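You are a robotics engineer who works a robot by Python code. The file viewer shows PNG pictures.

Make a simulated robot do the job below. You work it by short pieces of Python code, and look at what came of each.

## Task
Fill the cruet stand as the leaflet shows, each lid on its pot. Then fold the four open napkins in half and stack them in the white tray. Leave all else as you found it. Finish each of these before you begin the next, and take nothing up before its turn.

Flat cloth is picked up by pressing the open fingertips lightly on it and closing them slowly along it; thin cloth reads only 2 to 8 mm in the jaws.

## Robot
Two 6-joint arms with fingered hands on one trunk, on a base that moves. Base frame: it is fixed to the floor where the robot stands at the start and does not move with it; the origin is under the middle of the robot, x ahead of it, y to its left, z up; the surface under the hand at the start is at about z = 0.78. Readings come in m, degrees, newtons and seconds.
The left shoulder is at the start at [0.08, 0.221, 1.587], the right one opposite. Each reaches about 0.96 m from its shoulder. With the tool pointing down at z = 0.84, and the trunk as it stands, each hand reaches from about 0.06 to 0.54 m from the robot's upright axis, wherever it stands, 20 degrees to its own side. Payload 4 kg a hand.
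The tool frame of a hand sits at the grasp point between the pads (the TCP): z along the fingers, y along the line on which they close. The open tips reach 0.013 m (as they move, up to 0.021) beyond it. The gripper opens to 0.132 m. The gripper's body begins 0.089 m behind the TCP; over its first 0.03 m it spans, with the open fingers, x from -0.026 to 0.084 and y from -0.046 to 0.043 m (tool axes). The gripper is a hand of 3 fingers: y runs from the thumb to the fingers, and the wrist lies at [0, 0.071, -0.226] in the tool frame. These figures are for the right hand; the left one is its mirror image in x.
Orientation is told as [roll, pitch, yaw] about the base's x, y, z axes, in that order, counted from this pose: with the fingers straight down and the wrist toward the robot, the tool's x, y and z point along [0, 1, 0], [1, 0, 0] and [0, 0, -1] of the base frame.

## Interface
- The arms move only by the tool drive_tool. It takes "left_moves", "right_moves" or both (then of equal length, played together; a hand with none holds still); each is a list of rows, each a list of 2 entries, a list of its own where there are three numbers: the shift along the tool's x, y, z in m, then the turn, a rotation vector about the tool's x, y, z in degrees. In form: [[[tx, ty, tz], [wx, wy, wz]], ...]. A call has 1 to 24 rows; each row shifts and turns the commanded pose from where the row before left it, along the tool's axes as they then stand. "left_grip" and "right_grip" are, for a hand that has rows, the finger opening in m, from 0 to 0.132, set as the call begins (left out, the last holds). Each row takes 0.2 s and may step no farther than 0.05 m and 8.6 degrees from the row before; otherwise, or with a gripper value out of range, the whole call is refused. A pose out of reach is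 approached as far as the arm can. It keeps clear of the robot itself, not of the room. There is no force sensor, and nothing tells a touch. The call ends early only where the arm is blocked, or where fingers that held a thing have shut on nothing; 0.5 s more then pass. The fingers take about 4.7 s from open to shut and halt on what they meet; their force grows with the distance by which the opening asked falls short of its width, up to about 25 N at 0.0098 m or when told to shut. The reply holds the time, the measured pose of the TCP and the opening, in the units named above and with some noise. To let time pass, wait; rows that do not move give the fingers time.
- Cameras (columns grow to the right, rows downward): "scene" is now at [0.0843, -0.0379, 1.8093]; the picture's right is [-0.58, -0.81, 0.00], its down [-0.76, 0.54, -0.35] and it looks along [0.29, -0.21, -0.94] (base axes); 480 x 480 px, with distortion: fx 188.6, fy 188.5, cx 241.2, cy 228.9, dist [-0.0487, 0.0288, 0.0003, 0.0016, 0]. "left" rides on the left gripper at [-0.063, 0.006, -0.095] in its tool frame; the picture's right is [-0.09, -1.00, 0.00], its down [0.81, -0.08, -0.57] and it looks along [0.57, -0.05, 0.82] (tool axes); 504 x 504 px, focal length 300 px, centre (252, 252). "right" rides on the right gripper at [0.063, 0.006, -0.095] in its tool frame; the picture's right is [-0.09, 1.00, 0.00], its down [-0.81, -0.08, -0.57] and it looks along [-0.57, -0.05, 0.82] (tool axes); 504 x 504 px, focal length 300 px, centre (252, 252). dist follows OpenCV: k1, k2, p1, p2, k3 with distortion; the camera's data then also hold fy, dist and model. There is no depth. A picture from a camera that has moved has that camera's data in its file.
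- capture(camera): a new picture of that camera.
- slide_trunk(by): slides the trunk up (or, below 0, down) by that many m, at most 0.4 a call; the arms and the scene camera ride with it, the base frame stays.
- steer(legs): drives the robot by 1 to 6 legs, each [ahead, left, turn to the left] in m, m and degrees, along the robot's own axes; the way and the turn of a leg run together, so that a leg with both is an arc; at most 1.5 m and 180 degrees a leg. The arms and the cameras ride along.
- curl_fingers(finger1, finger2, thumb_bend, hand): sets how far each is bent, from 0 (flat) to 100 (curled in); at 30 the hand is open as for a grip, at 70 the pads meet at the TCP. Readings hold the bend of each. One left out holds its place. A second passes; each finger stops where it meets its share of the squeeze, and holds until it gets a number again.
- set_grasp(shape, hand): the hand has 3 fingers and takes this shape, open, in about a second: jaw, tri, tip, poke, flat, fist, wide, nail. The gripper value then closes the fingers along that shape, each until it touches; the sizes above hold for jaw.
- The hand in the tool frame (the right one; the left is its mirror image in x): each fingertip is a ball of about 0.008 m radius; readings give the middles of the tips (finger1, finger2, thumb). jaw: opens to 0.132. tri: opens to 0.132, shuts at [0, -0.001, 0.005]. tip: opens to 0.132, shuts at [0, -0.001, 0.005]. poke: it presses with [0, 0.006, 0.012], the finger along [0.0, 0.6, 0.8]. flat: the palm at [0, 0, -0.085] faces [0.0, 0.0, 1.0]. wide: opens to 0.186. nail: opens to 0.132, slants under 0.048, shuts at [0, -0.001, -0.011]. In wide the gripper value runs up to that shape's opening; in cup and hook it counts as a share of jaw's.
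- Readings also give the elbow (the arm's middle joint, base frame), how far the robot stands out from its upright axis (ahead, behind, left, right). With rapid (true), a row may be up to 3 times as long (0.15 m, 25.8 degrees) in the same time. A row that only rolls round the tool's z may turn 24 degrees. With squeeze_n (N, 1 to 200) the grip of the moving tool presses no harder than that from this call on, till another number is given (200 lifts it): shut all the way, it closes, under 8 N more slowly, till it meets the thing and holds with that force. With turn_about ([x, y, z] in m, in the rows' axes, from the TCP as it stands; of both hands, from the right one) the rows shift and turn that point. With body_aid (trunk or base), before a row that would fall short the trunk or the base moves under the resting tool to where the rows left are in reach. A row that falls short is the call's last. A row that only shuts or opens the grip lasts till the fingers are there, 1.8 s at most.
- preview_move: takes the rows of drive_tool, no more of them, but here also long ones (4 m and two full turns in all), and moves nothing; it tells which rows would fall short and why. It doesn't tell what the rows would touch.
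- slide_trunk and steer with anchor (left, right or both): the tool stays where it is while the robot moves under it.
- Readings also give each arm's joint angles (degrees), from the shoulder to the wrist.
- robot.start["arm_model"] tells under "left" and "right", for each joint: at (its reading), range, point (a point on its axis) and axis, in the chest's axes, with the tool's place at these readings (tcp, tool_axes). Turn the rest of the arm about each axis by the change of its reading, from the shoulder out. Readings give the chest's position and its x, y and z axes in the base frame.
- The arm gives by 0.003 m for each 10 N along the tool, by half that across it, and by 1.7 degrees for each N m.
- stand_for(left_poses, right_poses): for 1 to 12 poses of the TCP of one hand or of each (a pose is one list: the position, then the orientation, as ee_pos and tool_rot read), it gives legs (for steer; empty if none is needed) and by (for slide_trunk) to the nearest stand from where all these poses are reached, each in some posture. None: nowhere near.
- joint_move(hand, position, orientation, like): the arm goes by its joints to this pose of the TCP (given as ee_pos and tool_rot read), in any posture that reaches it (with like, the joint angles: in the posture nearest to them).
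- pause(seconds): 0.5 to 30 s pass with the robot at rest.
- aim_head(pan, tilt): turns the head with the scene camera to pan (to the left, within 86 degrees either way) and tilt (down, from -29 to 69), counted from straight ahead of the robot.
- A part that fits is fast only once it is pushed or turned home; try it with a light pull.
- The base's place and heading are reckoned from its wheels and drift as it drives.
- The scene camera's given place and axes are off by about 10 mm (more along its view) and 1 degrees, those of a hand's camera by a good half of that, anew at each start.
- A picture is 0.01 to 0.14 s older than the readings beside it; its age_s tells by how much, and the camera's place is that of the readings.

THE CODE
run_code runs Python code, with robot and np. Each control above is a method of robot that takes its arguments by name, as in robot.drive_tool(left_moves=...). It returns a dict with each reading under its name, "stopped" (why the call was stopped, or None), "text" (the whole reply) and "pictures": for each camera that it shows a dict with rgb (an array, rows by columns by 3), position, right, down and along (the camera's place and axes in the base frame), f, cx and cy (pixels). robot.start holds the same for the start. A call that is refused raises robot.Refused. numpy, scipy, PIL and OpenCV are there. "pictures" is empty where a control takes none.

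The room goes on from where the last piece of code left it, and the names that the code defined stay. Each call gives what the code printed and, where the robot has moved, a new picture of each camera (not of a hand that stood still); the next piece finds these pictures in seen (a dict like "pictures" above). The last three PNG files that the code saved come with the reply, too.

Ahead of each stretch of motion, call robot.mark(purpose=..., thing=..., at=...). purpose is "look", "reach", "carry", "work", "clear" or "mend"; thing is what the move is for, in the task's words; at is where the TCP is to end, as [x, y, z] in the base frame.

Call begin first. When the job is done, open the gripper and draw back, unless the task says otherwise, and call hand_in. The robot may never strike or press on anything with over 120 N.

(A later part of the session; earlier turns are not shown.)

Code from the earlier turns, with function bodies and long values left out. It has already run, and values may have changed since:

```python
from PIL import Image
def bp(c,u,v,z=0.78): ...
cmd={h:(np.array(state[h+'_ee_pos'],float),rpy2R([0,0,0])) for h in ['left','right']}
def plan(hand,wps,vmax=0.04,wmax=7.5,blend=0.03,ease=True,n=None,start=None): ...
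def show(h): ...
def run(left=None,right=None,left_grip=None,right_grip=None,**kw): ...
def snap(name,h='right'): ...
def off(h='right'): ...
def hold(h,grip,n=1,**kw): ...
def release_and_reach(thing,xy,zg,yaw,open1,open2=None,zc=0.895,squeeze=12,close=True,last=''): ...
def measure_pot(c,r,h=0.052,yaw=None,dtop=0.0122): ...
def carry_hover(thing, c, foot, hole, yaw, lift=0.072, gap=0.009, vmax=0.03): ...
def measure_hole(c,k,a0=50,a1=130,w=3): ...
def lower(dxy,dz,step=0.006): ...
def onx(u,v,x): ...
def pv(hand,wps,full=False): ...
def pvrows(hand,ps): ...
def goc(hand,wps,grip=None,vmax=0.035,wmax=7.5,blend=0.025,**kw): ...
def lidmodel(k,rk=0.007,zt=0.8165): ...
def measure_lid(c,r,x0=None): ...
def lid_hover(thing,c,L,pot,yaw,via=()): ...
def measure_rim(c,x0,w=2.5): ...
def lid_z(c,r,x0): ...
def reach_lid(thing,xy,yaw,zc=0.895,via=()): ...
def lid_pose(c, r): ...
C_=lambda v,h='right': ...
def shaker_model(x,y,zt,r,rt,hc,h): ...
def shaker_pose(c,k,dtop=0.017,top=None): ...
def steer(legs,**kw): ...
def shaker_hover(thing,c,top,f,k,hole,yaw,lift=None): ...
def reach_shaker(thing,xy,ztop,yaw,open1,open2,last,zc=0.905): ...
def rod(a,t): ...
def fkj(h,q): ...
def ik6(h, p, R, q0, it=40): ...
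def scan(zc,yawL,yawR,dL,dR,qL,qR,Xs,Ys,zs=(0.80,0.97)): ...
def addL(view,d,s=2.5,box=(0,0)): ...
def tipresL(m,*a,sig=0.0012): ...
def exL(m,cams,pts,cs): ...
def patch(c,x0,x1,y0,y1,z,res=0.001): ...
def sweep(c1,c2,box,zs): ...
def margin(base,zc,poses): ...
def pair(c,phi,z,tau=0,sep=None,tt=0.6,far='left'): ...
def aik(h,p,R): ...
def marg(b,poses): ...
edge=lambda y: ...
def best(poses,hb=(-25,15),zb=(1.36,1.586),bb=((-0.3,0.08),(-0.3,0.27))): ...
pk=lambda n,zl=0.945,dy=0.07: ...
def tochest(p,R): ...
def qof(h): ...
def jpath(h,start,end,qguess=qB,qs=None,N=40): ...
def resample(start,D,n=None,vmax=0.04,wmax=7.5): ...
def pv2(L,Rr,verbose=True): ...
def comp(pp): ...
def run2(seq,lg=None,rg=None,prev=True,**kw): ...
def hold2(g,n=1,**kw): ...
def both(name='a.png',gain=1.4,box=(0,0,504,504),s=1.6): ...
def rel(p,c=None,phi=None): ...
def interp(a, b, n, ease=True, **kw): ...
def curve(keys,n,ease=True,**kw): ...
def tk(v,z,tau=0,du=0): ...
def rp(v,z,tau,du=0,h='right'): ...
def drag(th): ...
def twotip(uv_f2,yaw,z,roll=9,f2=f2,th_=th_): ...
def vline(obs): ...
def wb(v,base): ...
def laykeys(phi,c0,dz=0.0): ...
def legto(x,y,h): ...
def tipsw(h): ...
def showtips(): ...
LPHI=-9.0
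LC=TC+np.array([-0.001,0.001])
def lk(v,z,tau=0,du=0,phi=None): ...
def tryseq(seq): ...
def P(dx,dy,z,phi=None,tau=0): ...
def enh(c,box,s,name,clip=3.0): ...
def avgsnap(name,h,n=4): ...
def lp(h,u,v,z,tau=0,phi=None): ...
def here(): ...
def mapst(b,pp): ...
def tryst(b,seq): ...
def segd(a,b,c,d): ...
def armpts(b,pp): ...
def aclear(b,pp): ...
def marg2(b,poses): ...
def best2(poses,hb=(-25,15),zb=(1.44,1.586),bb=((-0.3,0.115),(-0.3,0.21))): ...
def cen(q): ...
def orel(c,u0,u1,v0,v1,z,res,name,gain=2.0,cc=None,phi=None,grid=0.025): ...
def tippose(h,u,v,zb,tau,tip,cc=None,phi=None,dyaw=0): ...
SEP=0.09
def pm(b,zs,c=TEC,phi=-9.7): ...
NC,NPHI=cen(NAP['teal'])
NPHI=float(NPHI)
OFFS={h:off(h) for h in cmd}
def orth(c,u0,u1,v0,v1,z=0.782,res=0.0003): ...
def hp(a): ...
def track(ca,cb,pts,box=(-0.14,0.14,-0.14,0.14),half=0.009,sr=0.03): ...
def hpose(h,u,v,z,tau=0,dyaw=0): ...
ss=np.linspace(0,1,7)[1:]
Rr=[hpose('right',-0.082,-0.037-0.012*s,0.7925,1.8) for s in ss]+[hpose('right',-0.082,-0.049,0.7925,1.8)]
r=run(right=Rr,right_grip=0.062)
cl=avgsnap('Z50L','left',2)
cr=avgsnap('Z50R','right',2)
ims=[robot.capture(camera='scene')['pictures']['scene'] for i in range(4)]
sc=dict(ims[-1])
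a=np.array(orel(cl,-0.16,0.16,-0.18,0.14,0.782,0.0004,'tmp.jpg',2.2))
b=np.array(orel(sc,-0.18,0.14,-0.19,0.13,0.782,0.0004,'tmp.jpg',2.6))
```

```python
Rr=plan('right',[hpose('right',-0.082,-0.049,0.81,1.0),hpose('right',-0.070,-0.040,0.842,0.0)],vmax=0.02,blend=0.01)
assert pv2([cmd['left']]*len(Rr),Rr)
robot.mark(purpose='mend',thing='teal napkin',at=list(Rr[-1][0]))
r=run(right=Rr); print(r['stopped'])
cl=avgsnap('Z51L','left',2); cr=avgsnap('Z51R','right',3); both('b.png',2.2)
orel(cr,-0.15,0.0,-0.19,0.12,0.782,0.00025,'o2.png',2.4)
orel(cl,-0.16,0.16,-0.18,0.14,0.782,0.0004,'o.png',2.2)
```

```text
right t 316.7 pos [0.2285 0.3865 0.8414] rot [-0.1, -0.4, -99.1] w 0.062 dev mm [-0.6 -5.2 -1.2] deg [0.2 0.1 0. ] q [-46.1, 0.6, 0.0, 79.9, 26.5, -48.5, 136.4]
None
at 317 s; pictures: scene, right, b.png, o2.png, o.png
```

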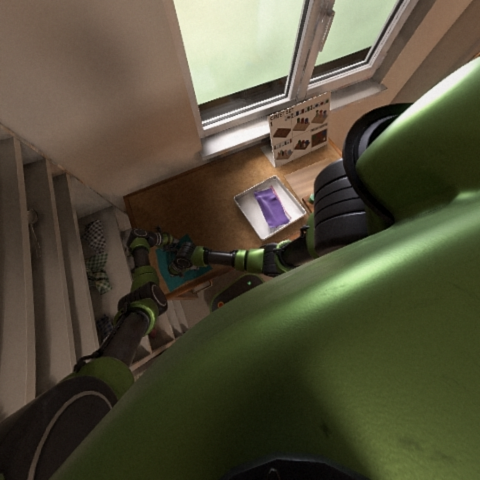

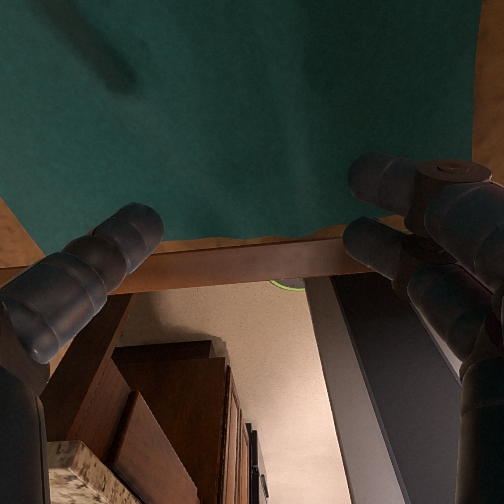

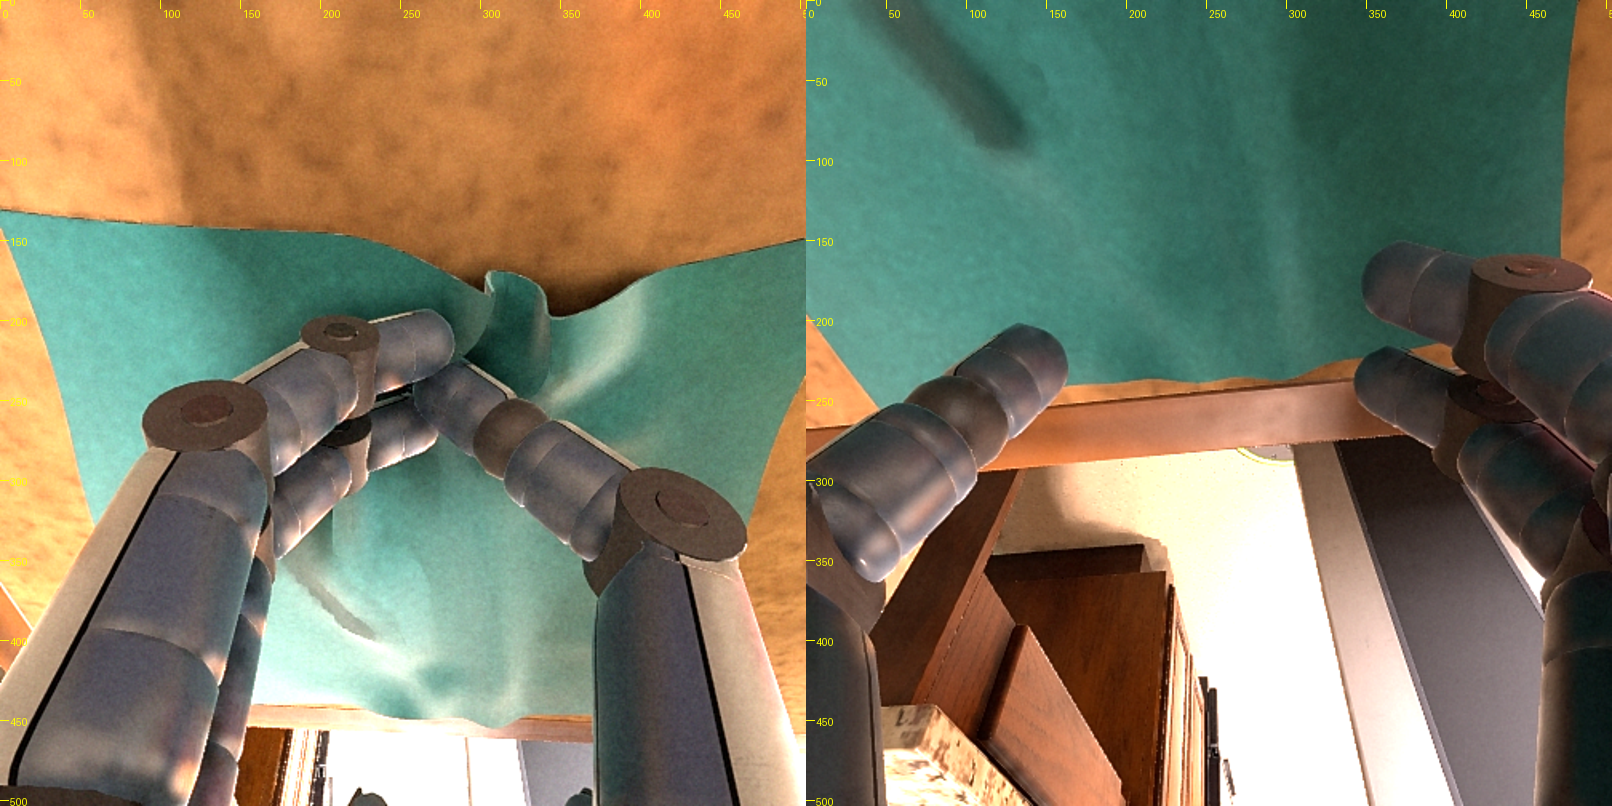

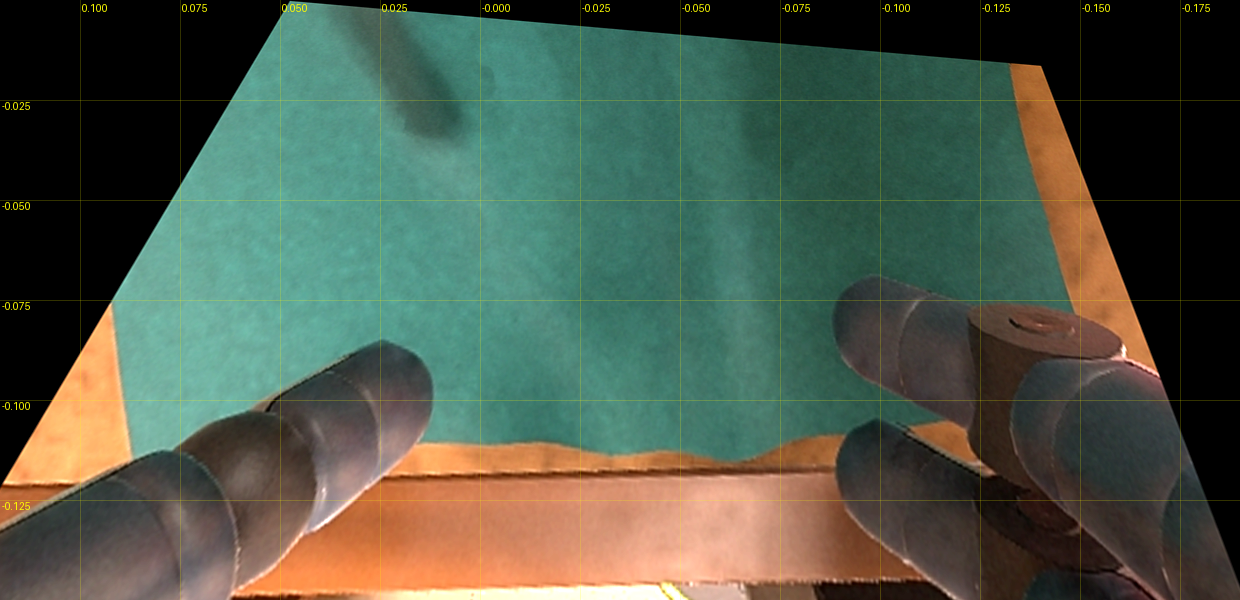

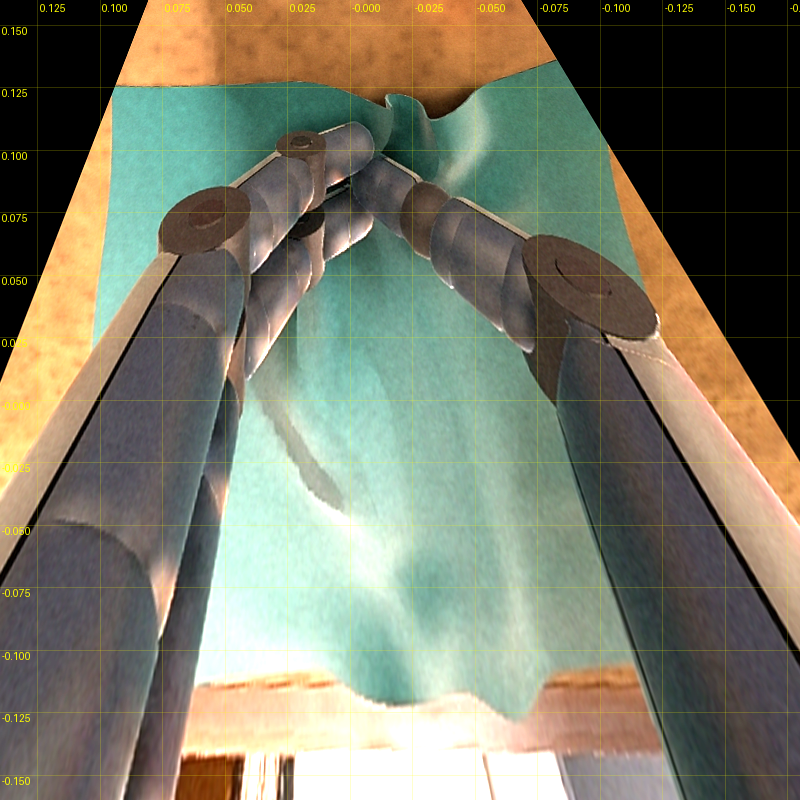

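```python
OFFS['right']=off('right').copy()
Rr=plan('right',[hpose('right',-0.078,-0.0285,0.812,1.2,6),hpose('right',-0.078,-0.0285,0.800,1.5,7)],n=7,blend=0.008)
assert pv2([cmd['left']]*len(Rr),Rr)
robot.mark(purpose='mend',thing='teal napkin',at=list(Rr[-1][0]))
r=run(right=Rr,right_grip=0.022); print(r['stopped'])
OFFS['right']=off('right').copy()
r=run(right=[hpose('right',-0.078,-0.0285,z,1.5,7) for z in (0.796,0.7932)]); print((off('right')-OFFS['right']).round(4)); showtips()
cr=avgsnap('Z52R','right',1); a=cr['rgb']
robot.mark(purpose='work',thing='teal napkin',at=list(cmd['right'][0]))
r=run(right=[cmd['right']]*5,right_grip=0.0); print(r['stopped']); showtips()
cl=avgsnap('Z53L','left',2); cr=avgsnap('Z53R','right',2); both('b.png',2.2)
orel(cr,-0.15,-0.0,-0.16,0.12,0.782,0.00025,'o2.png',2.4)
```

```text
right t 318.5 pos [0.2236 0.4008 0.8003] rot [-0.1, 1.0, -92.3] w 0.0218 dev mm [-0.3 -4.8 -0.9] deg [ 0.1  0.1 -0.2] q [-46.5, 4.5, 0.0, 67.9, 35.7, -43.7, 122.0]
None
right t 319.5 pos [0.2234 0.401  0.7949] rot [-0.2, 1.0, -92.4] w 0.0222 dev mm [-0.1 -4.2  0.8] deg [ 0.1  0.2 -0.3] q [-46.5, 5.0, 0.0, 66.1, 36.4, -42.8, 121.3]
[0.0001 0.0006 0.0017]
left w 0.0012 [((np.float64(0.1067), np.float64(0.0001)), np.float64(0.7817)), ((np.float64(0.0822), np.float64(-0.0001)), np.float64(0.7831)), ((np.float64(0.0942), np.float64(-0.0083)), np.float64(0.7846))]
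right w 0.0222 [((np.float64(-0.0644), np.float64(-0.0457)), np.float64(0.7811)), ((np.float64(-0.0877), np.float64(-0.0476)), np.float64(0.7818)), ((np.float64(-0.0806), np.float64(-0.0075)), np.float64(0.7831))]
right t 322.1 pos [0.2244 0.402  0.7948] rot [-0.1, 1.2, -92.3] w 0.0 dev mm [ 0.9 -3.2  0.7] deg [ 0.3  0.1 -0.2] q [-46.4, 5.1, 0.0, 66.1, 36.7, -42.7, 120.8]
None
left w 0.0012 [((np.float64(0.107), np.float64(0.0002)), np.float64(0.7817)), ((np.float64(0.0825), np.float64(0.0001)), np.float64(0.7831)), ((np.float64(0.0945), np.float64(-0.0082)), np.float64(0.7846))]
right w 0.0 [((np.float64(-0.065), np.float64(-0.0291)), np.float64(0.782)), ((np.float64(-0.0886), np.float64(-0.0357)), np.float64(0.7816)), ((np.float64(-0.0775), np.float64(-0.0229)), np.float64(0.784))]
at 322 s; pictures: scene, right, b.png, o2.png
```

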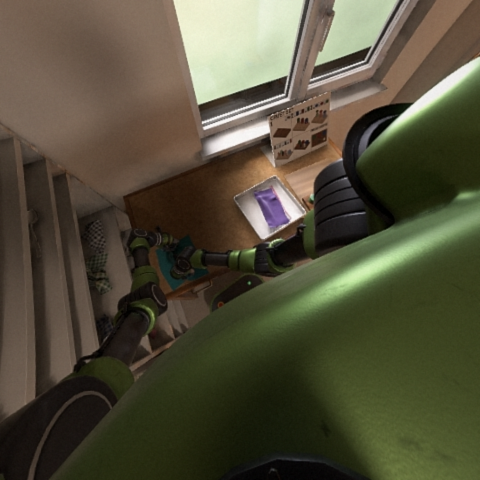

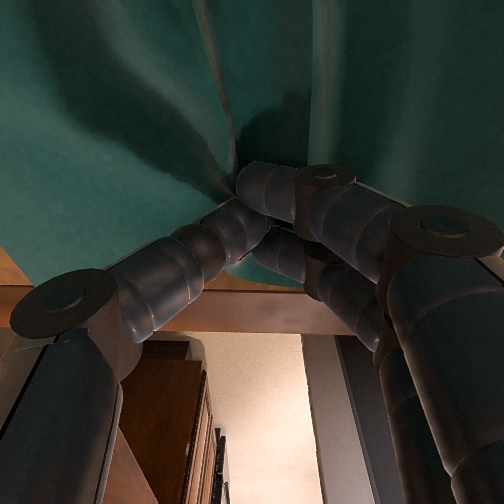

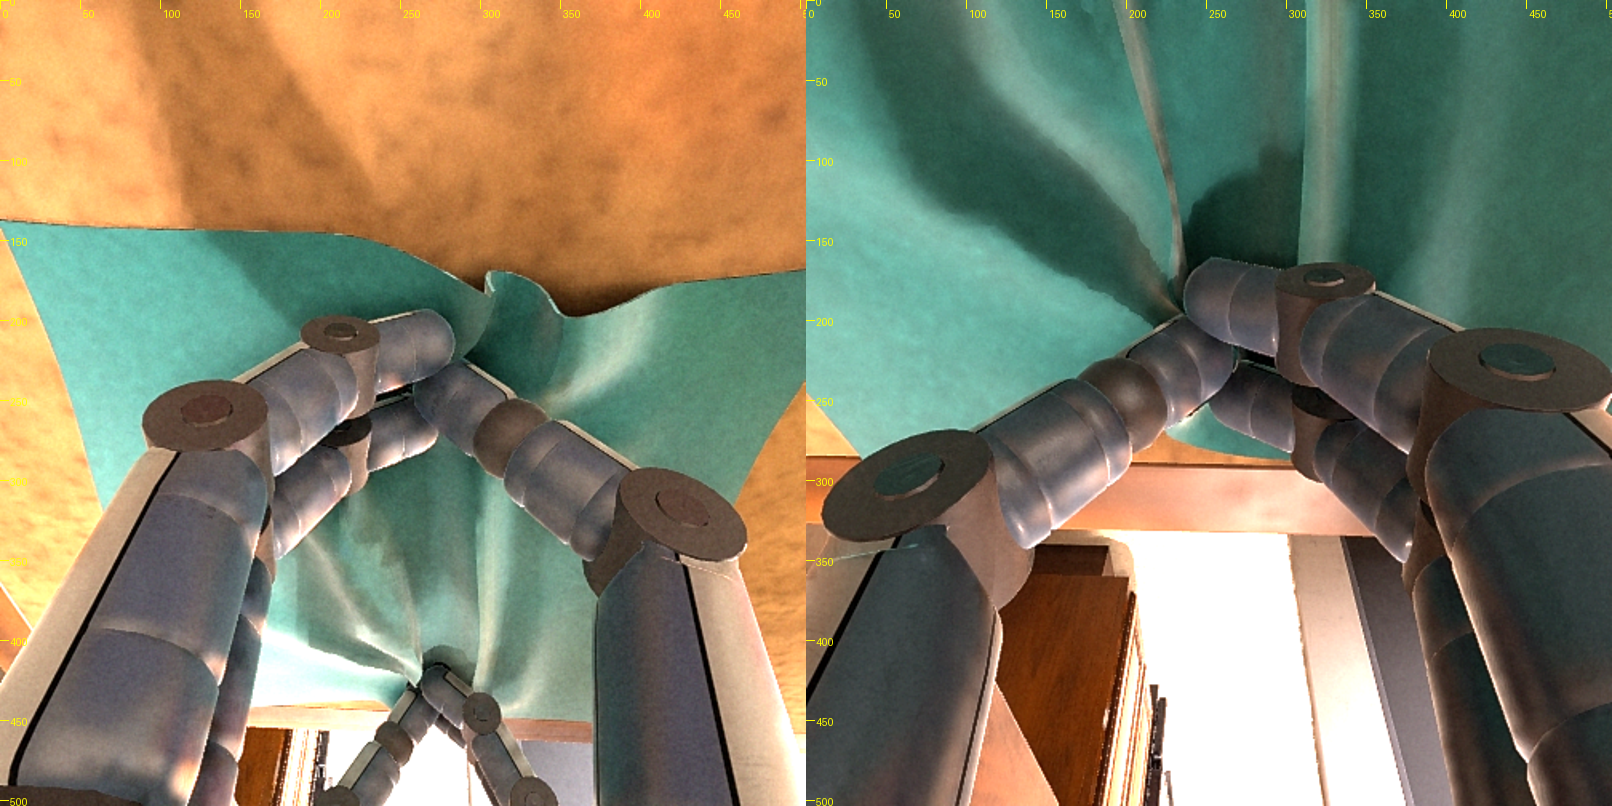

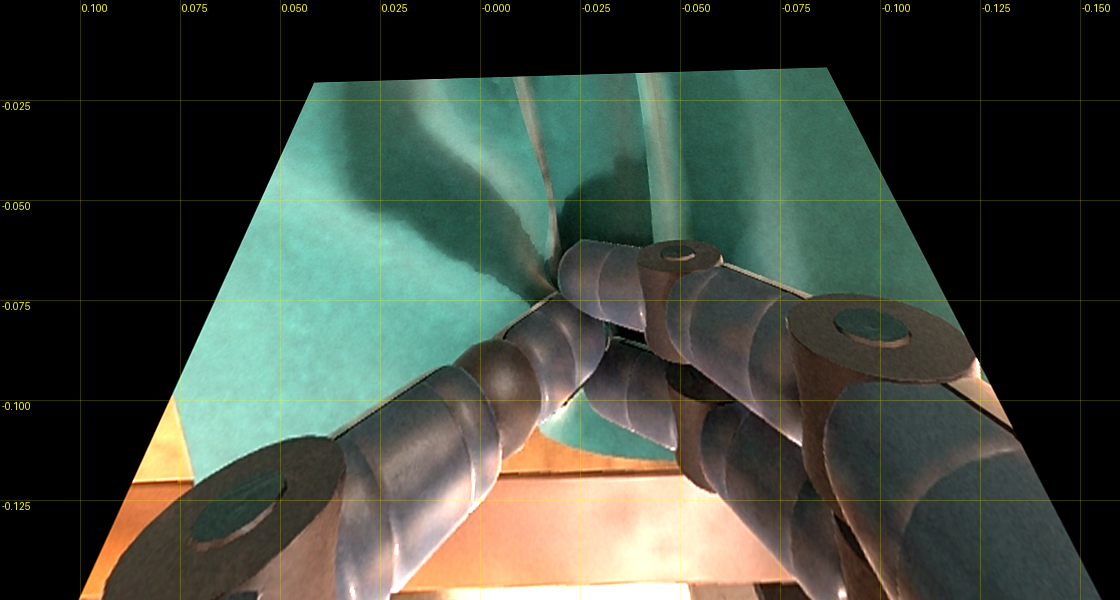

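```python
import inspect
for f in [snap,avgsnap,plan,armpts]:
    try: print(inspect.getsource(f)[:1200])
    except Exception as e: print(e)
cl=avgsnap('left','left',3) if False else None
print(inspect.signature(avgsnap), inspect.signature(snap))
print(here(), SEP, NC, NPHI, LC, LPHI)
show('left'); show('right'); showtips()
```

```text
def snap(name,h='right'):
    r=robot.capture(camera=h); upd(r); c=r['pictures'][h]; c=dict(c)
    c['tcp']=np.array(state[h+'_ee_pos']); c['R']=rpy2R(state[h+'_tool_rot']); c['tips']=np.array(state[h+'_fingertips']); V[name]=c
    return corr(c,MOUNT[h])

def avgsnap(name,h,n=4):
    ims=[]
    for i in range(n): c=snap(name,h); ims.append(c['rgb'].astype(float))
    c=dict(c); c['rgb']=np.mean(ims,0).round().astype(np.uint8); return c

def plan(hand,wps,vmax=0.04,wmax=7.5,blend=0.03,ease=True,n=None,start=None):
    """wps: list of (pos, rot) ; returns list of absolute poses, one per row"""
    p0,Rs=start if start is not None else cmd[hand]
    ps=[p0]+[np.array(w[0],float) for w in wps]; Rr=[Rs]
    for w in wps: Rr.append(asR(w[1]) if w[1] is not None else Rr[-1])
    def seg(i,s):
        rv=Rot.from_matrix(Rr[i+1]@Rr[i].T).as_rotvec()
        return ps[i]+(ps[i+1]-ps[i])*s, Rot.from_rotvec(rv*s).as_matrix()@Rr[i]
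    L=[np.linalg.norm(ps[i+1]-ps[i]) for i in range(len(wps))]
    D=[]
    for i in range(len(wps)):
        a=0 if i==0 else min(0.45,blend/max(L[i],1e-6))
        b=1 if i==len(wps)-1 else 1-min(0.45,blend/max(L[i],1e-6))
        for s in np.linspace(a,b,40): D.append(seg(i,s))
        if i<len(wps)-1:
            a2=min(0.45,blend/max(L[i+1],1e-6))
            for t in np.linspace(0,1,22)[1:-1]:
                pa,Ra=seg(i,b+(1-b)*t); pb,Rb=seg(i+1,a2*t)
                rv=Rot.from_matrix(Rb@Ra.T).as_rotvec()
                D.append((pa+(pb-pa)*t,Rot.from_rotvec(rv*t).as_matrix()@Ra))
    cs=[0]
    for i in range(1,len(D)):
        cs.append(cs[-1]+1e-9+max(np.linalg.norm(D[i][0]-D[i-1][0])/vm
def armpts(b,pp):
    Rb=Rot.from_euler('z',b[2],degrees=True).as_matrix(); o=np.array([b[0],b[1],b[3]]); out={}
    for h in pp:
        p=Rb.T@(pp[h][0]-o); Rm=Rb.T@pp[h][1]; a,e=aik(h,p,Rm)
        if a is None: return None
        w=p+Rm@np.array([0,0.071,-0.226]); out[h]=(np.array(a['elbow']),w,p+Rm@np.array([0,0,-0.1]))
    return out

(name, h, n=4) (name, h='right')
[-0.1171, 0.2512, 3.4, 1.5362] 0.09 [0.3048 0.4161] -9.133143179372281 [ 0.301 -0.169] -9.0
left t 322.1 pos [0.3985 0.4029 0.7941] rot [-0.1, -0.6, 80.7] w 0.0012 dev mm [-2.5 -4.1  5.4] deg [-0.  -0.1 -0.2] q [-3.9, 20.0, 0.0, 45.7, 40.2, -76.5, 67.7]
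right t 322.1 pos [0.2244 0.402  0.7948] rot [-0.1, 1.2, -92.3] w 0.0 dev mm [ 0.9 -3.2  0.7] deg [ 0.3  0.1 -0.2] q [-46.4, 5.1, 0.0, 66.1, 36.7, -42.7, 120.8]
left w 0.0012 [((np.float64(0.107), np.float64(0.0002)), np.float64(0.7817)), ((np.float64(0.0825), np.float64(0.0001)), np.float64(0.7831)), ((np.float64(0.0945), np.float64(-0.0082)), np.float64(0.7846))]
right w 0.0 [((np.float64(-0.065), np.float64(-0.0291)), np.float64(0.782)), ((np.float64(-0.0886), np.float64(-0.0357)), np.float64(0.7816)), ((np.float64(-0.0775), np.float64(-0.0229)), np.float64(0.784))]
at 322 s; pictures: none, as the robot has not moved
```

```python
robot.mark(purpose='work',thing='teal napkin: lift by its middle to fold it',at=[0.31,0.40,0.83])
L=[(cmd['left'][0]+[0,0,d],cmd['left'][1]) for d in (0.006,0.015,0.026,0.036,0.041)]
Rr=[(cmd['right'][0]+[0,0,d],cmd['right'][1]) for d in (0.005,0.013,0.023,0.032,0.036)]
assert pv2(L,Rr)
r=run(left=L,right=Rr)
cl=avgsnap('tl1','left',3); cr=avgsnap('tr1','right',3); both('a.png',1.5)
showtips()
```

```text
left t 323.7 pos [0.3984 0.4034 0.8349] rot [0.0, -0.6, 80.7] w 0.0008 dev mm [-2.6 -3.6  5.2] deg [ 0.  -0.  -0.2] q [-3.9, 15.7, 0.0, 59.6, 39.1, -84.0, 73.9]
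right t 323.7 pos [0.2229 0.4006 0.8288] rot [-0.1, 1.0, -92.3] w 0.0 dev mm [-0.6 -4.6 -1.3] deg [ 0.1  0.1 -0.2] q [-46.6, 2.5, 0.0, 75.3, 32.7, -48.2, 126.4]
left w 0.0008 [((np.float64(0.1068), np.float64(0.0007)), np.float64(0.8225)), ((np.float64(0.0823), np.float64(0.0006)), np.float64(0.8239)), ((np.float64(0.0943), np.float64(-0.0077)), np.float64(0.8254))]
right w 0.0 [((np.float64(-0.0663), np.float64(-0.0307)), np.float64(0.816)), ((np.float64(-0.0896), np.float64(-0.0353)), np.float64(0.8162)), ((np.float64(-0.0792), np.float64(-0.0256)), np.float64(0.818))]
at 324 s; pictures: scene, right, left, a.png
```

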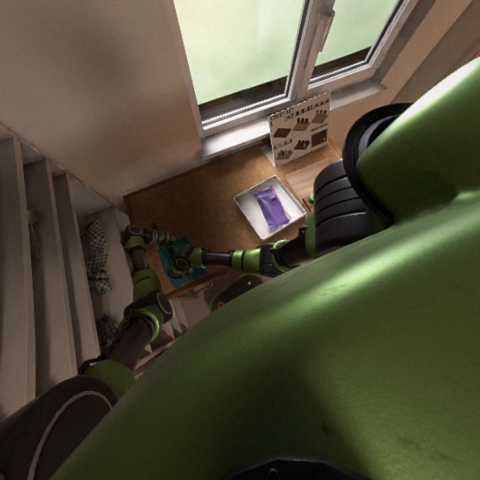

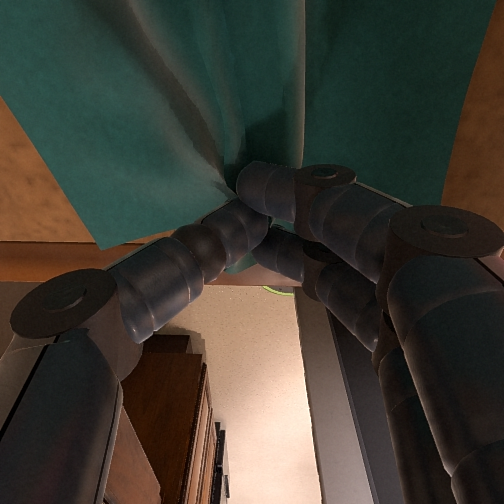

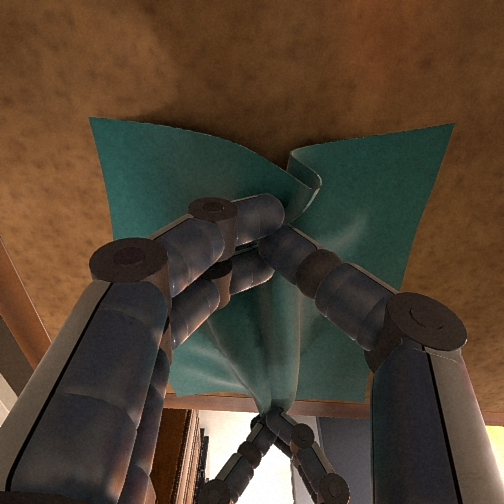

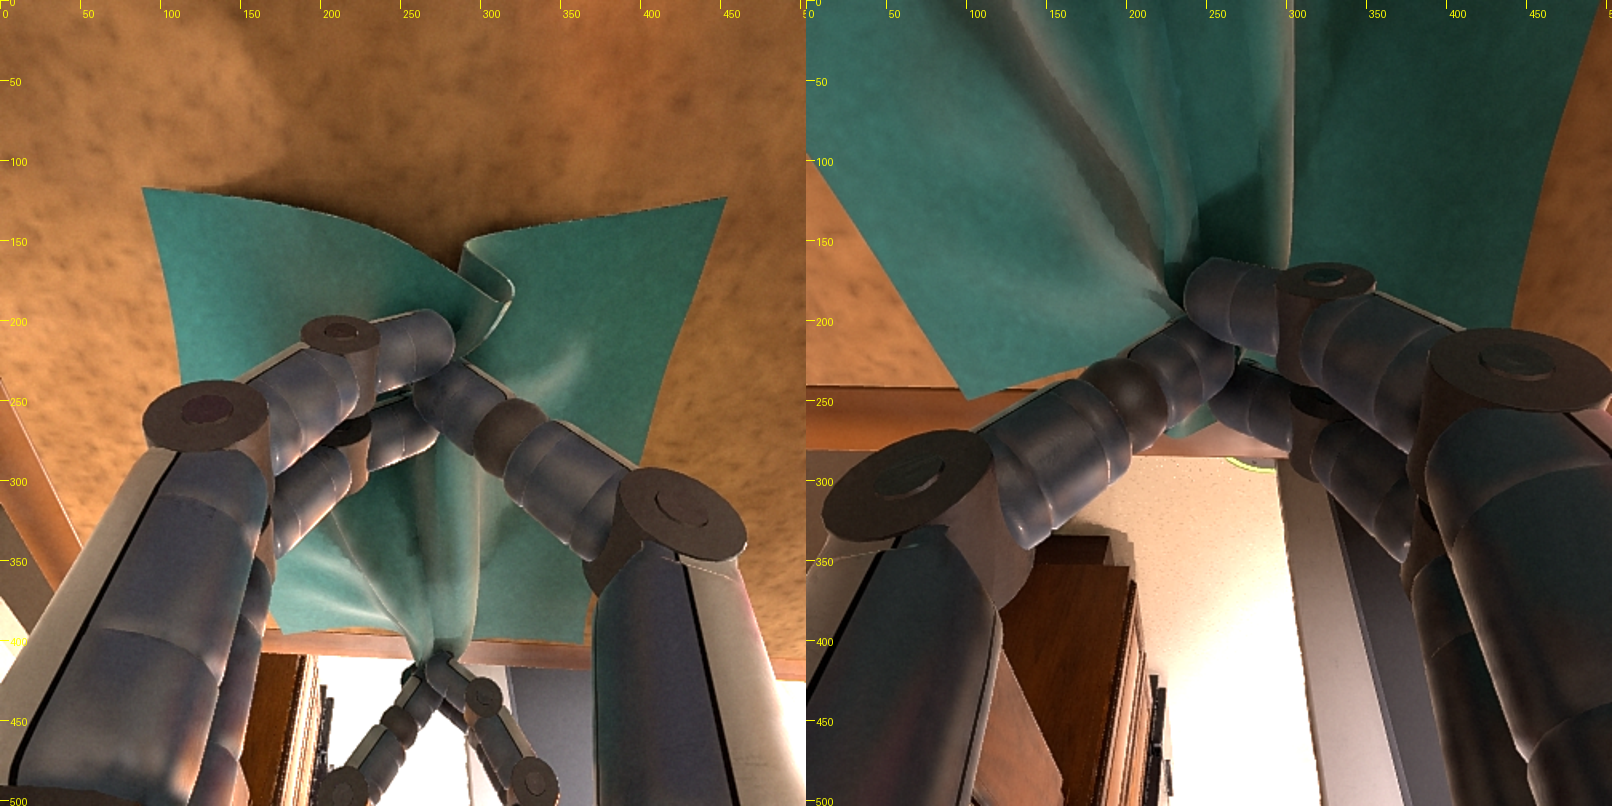

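```python
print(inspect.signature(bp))
for nm,c,uv in [('far+y',cl,(89,117)),('far-y',cl,(454,124)),('near+y L',cl,(175,396)),('near-y L',cl,(364,402)),('near+y R',cr,(101,249)),('-y edge R',cr,(442,203)),('-y edge R',cr,(494,3)),('+y edge R',cr,(1,95))]:
    try: p=bp(c,uv,0.782)
    except Exception as e: p=bp(c,uv[0],uv[1],0.782)
    print(nm,rel(np.ravel(p)),np.ravel(p).round(4))
enh(cl,(140,280,400,460),5,'a.png'); enh(cr,(60,60,460,320),3.5,'b.png')
```

```text
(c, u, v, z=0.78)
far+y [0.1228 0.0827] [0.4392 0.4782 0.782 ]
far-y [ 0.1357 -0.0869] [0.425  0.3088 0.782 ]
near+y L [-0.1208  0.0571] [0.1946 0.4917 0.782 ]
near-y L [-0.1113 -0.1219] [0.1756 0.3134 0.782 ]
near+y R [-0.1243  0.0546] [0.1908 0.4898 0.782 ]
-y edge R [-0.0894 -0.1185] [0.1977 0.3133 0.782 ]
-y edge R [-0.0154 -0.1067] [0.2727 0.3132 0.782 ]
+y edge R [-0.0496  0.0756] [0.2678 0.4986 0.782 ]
at 324 s; pictures: a.png, b.png
```

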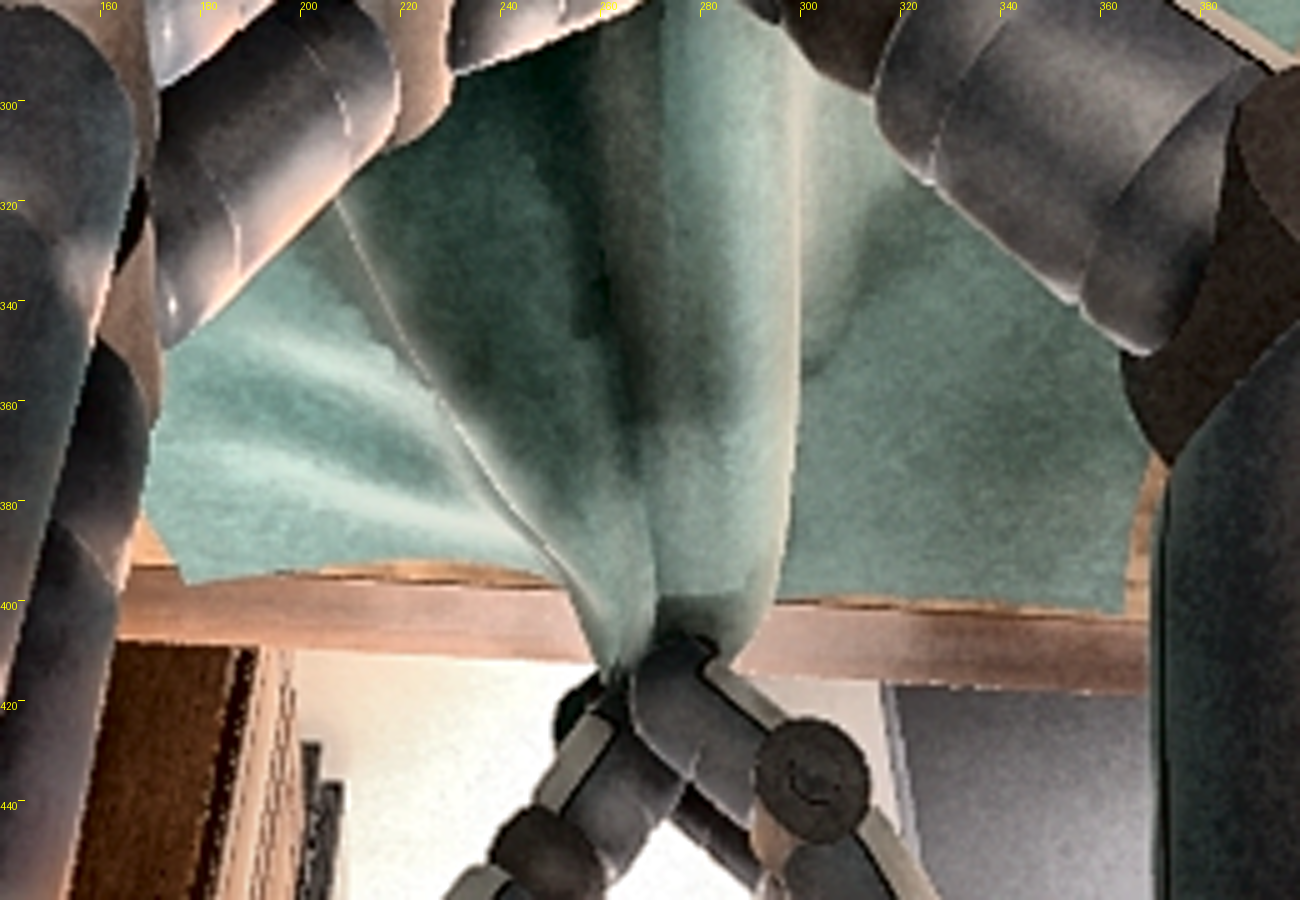

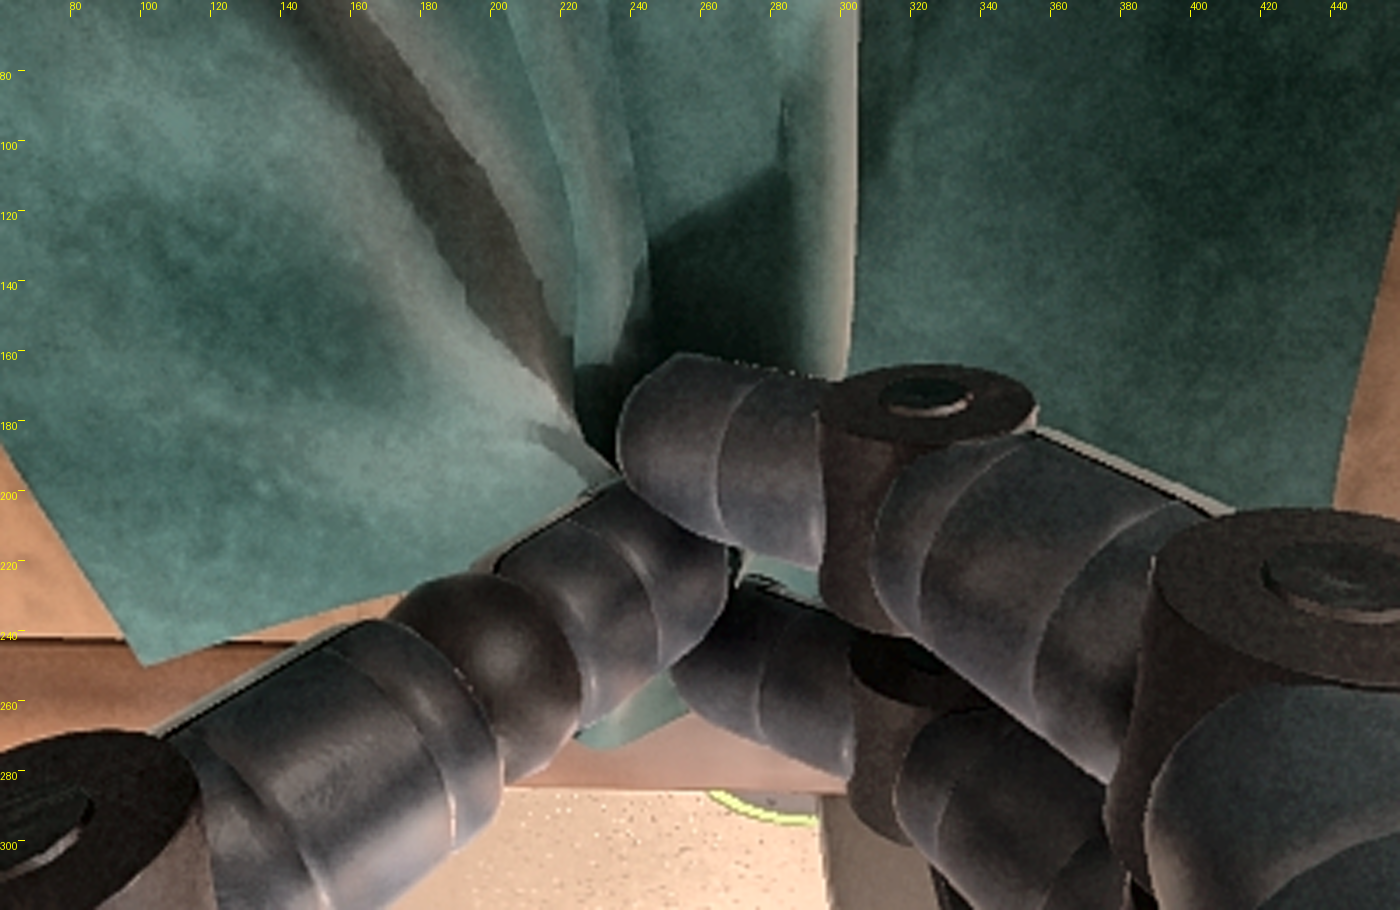

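```python
robot.mark(purpose='work',thing='teal napkin: lift by its middle to fold it',at=[0.31,0.40,0.866])
L=[(cmd['left'][0]+[0,0,d*0.85],cmd['left'][1]) for d in (0.008,0.02,0.031,0.037)]
Rr=[(cmd['right'][0]+[0,0,d],cmd['right'][1]) for d in (0.008,0.02,0.031,0.037)]
print(aclear(here(),{'left':L[-1],'right':Rr[-1]}))
assert pv2(L,Rr)
r=run(left=L,right=Rr)
cl=avgsnap('tl2','left',3); cr=avgsnap('tr2','right',3); both('a.png',1.5)
showtips()
```

```text
0.14940739541857315
left t 325.1 pos [0.3982 0.4035 0.8661] rot [-0.1, -0.6, 80.7] w 0.0008 dev mm [-2.8 -3.5  5. ] deg [-0.  -0.1 -0.2] q [-3.9, 13.8, 0.0, 67.8, 38.9, -88.8, 77.8]
right t 325.1 pos [0.2235 0.4005 0.8652] rot [-0.1, 1.0, -92.3] w 0.0 dev mm [-0.  -4.7 -1.9] deg [ 0.1  0.1 -0.2] q [-46.5, 1.0, 0.0, 83.3, 30.0, -53.8, 130.7]
left w 0.0008 [((np.float64(0.1066), np.float64(0.0008)), np.float64(0.8537)), ((np.float64(0.0821), np.float64(0.0006)), np.float64(0.8551)), ((np.float64(0.0941), np.float64(-0.0076)), np.float64(0.8566))]
right w 0.0 [((np.float64(-0.0657), np.float64(-0.0307)), np.float64(0.8524)), ((np.float64(-0.089), np.float64(-0.0353)), np.float64(0.8526)), ((np.float64(-0.0786), np.float64(-0.0256)), np.float64(0.8544))]
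at 325 s; pictures: scene, right, left, a.png
```

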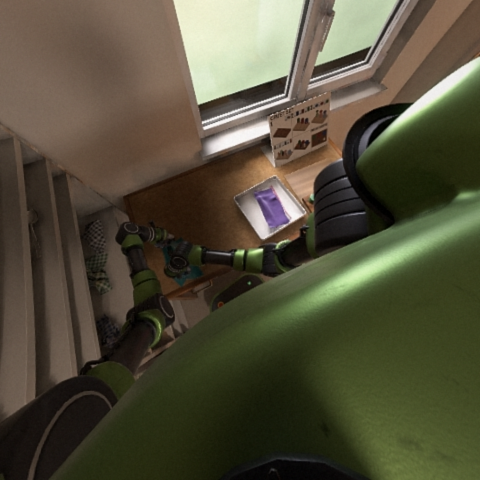

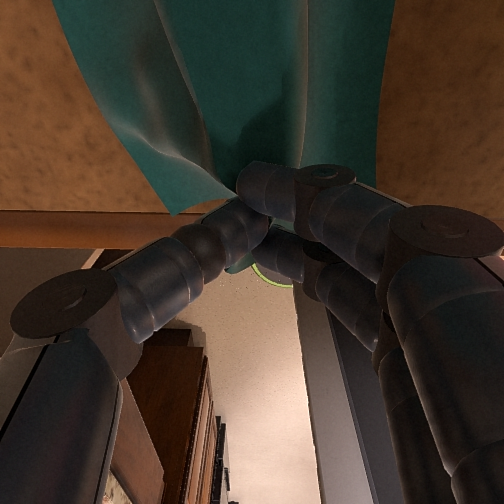

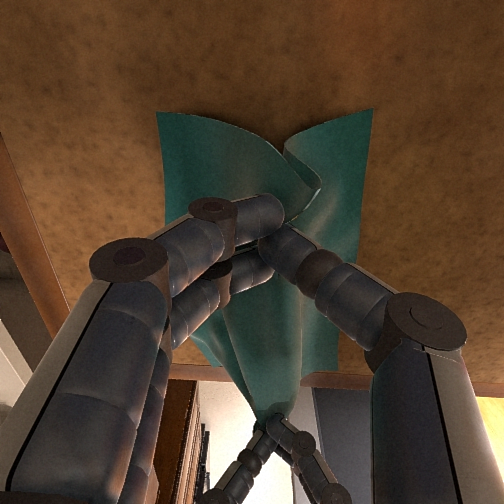

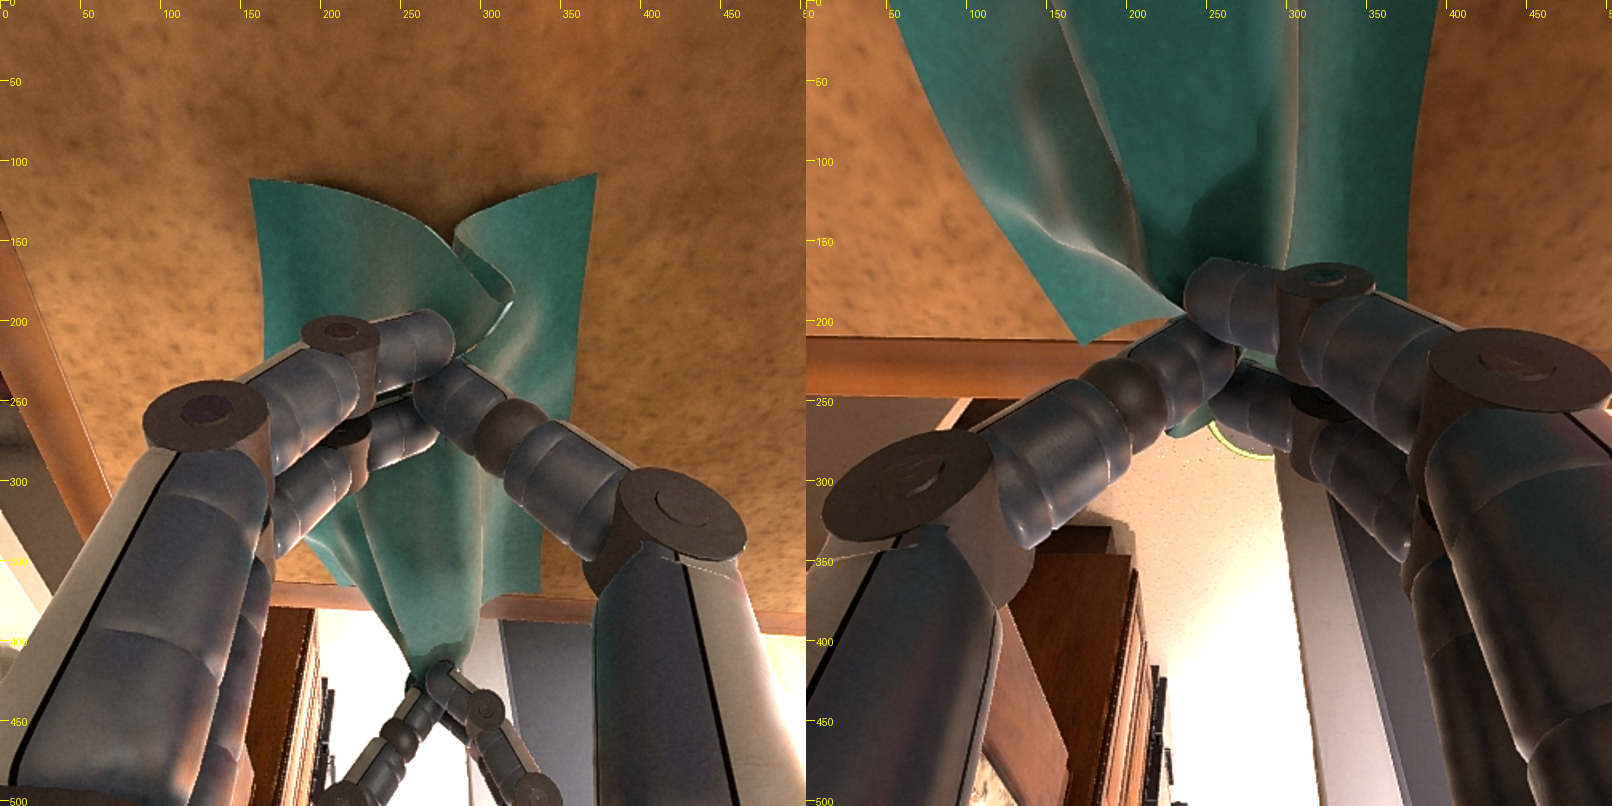

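```python
for nm,c,uv in [('far+y',cl,(156,112)),('far-y',cl,(373,108)),('near+y L',cl,(211,365)),('near-y L',cl,(337,370)),('near+y R',cr,(173,215)),('-y edge R',cr,(375,187)),('-y edge R',cr,(393,3)),('+y edge R',cr,(53,2)),('+y edge R',cr,(106,118)),('-y L',cl,(358,240)),('+y L',cl,(165,225))]:
    p=bp(c,uv[0],uv[1],0.782)
    print(nm,rel(np.ravel(p)),np.ravel(p).round(4))
enh(cl,(160,280,380,460),5.5,'a.png'); enh(cr,(60,40,420,300),3.5,'b.png')
```

```text
far+y [0.1209 0.0604] [0.4338 0.4566 0.782 ]
far-y [ 0.1341 -0.0588] [0.4279 0.3368 0.782 ]
near+y L [-0.1152  0.0271] [0.1954 0.4612 0.782 ]
near-y L [-0.1097 -0.1022] [0.1803 0.3326 0.782 ]
near+y R [-0.121   0.0234] [0.1891 0.4585 0.782 ]
-y edge R [-0.0969 -0.0999] [0.1933 0.3329 0.782 ]
-y edge R [-0.0127 -0.085 ] [0.2788 0.3342 0.782 ]
+y edge R [-0.0169  0.0638] [0.2983 0.4818 0.782 ]
+y edge R [-0.0641  0.0522] [0.2499 0.4778 0.782 ]
-y L [ 0.0487 -0.0763] [0.3408 0.3331 0.782 ]
+y L [0.0476 0.0611] [0.3615 0.4689 0.782 ]
at 325 s; pictures: a.png, b.png
```

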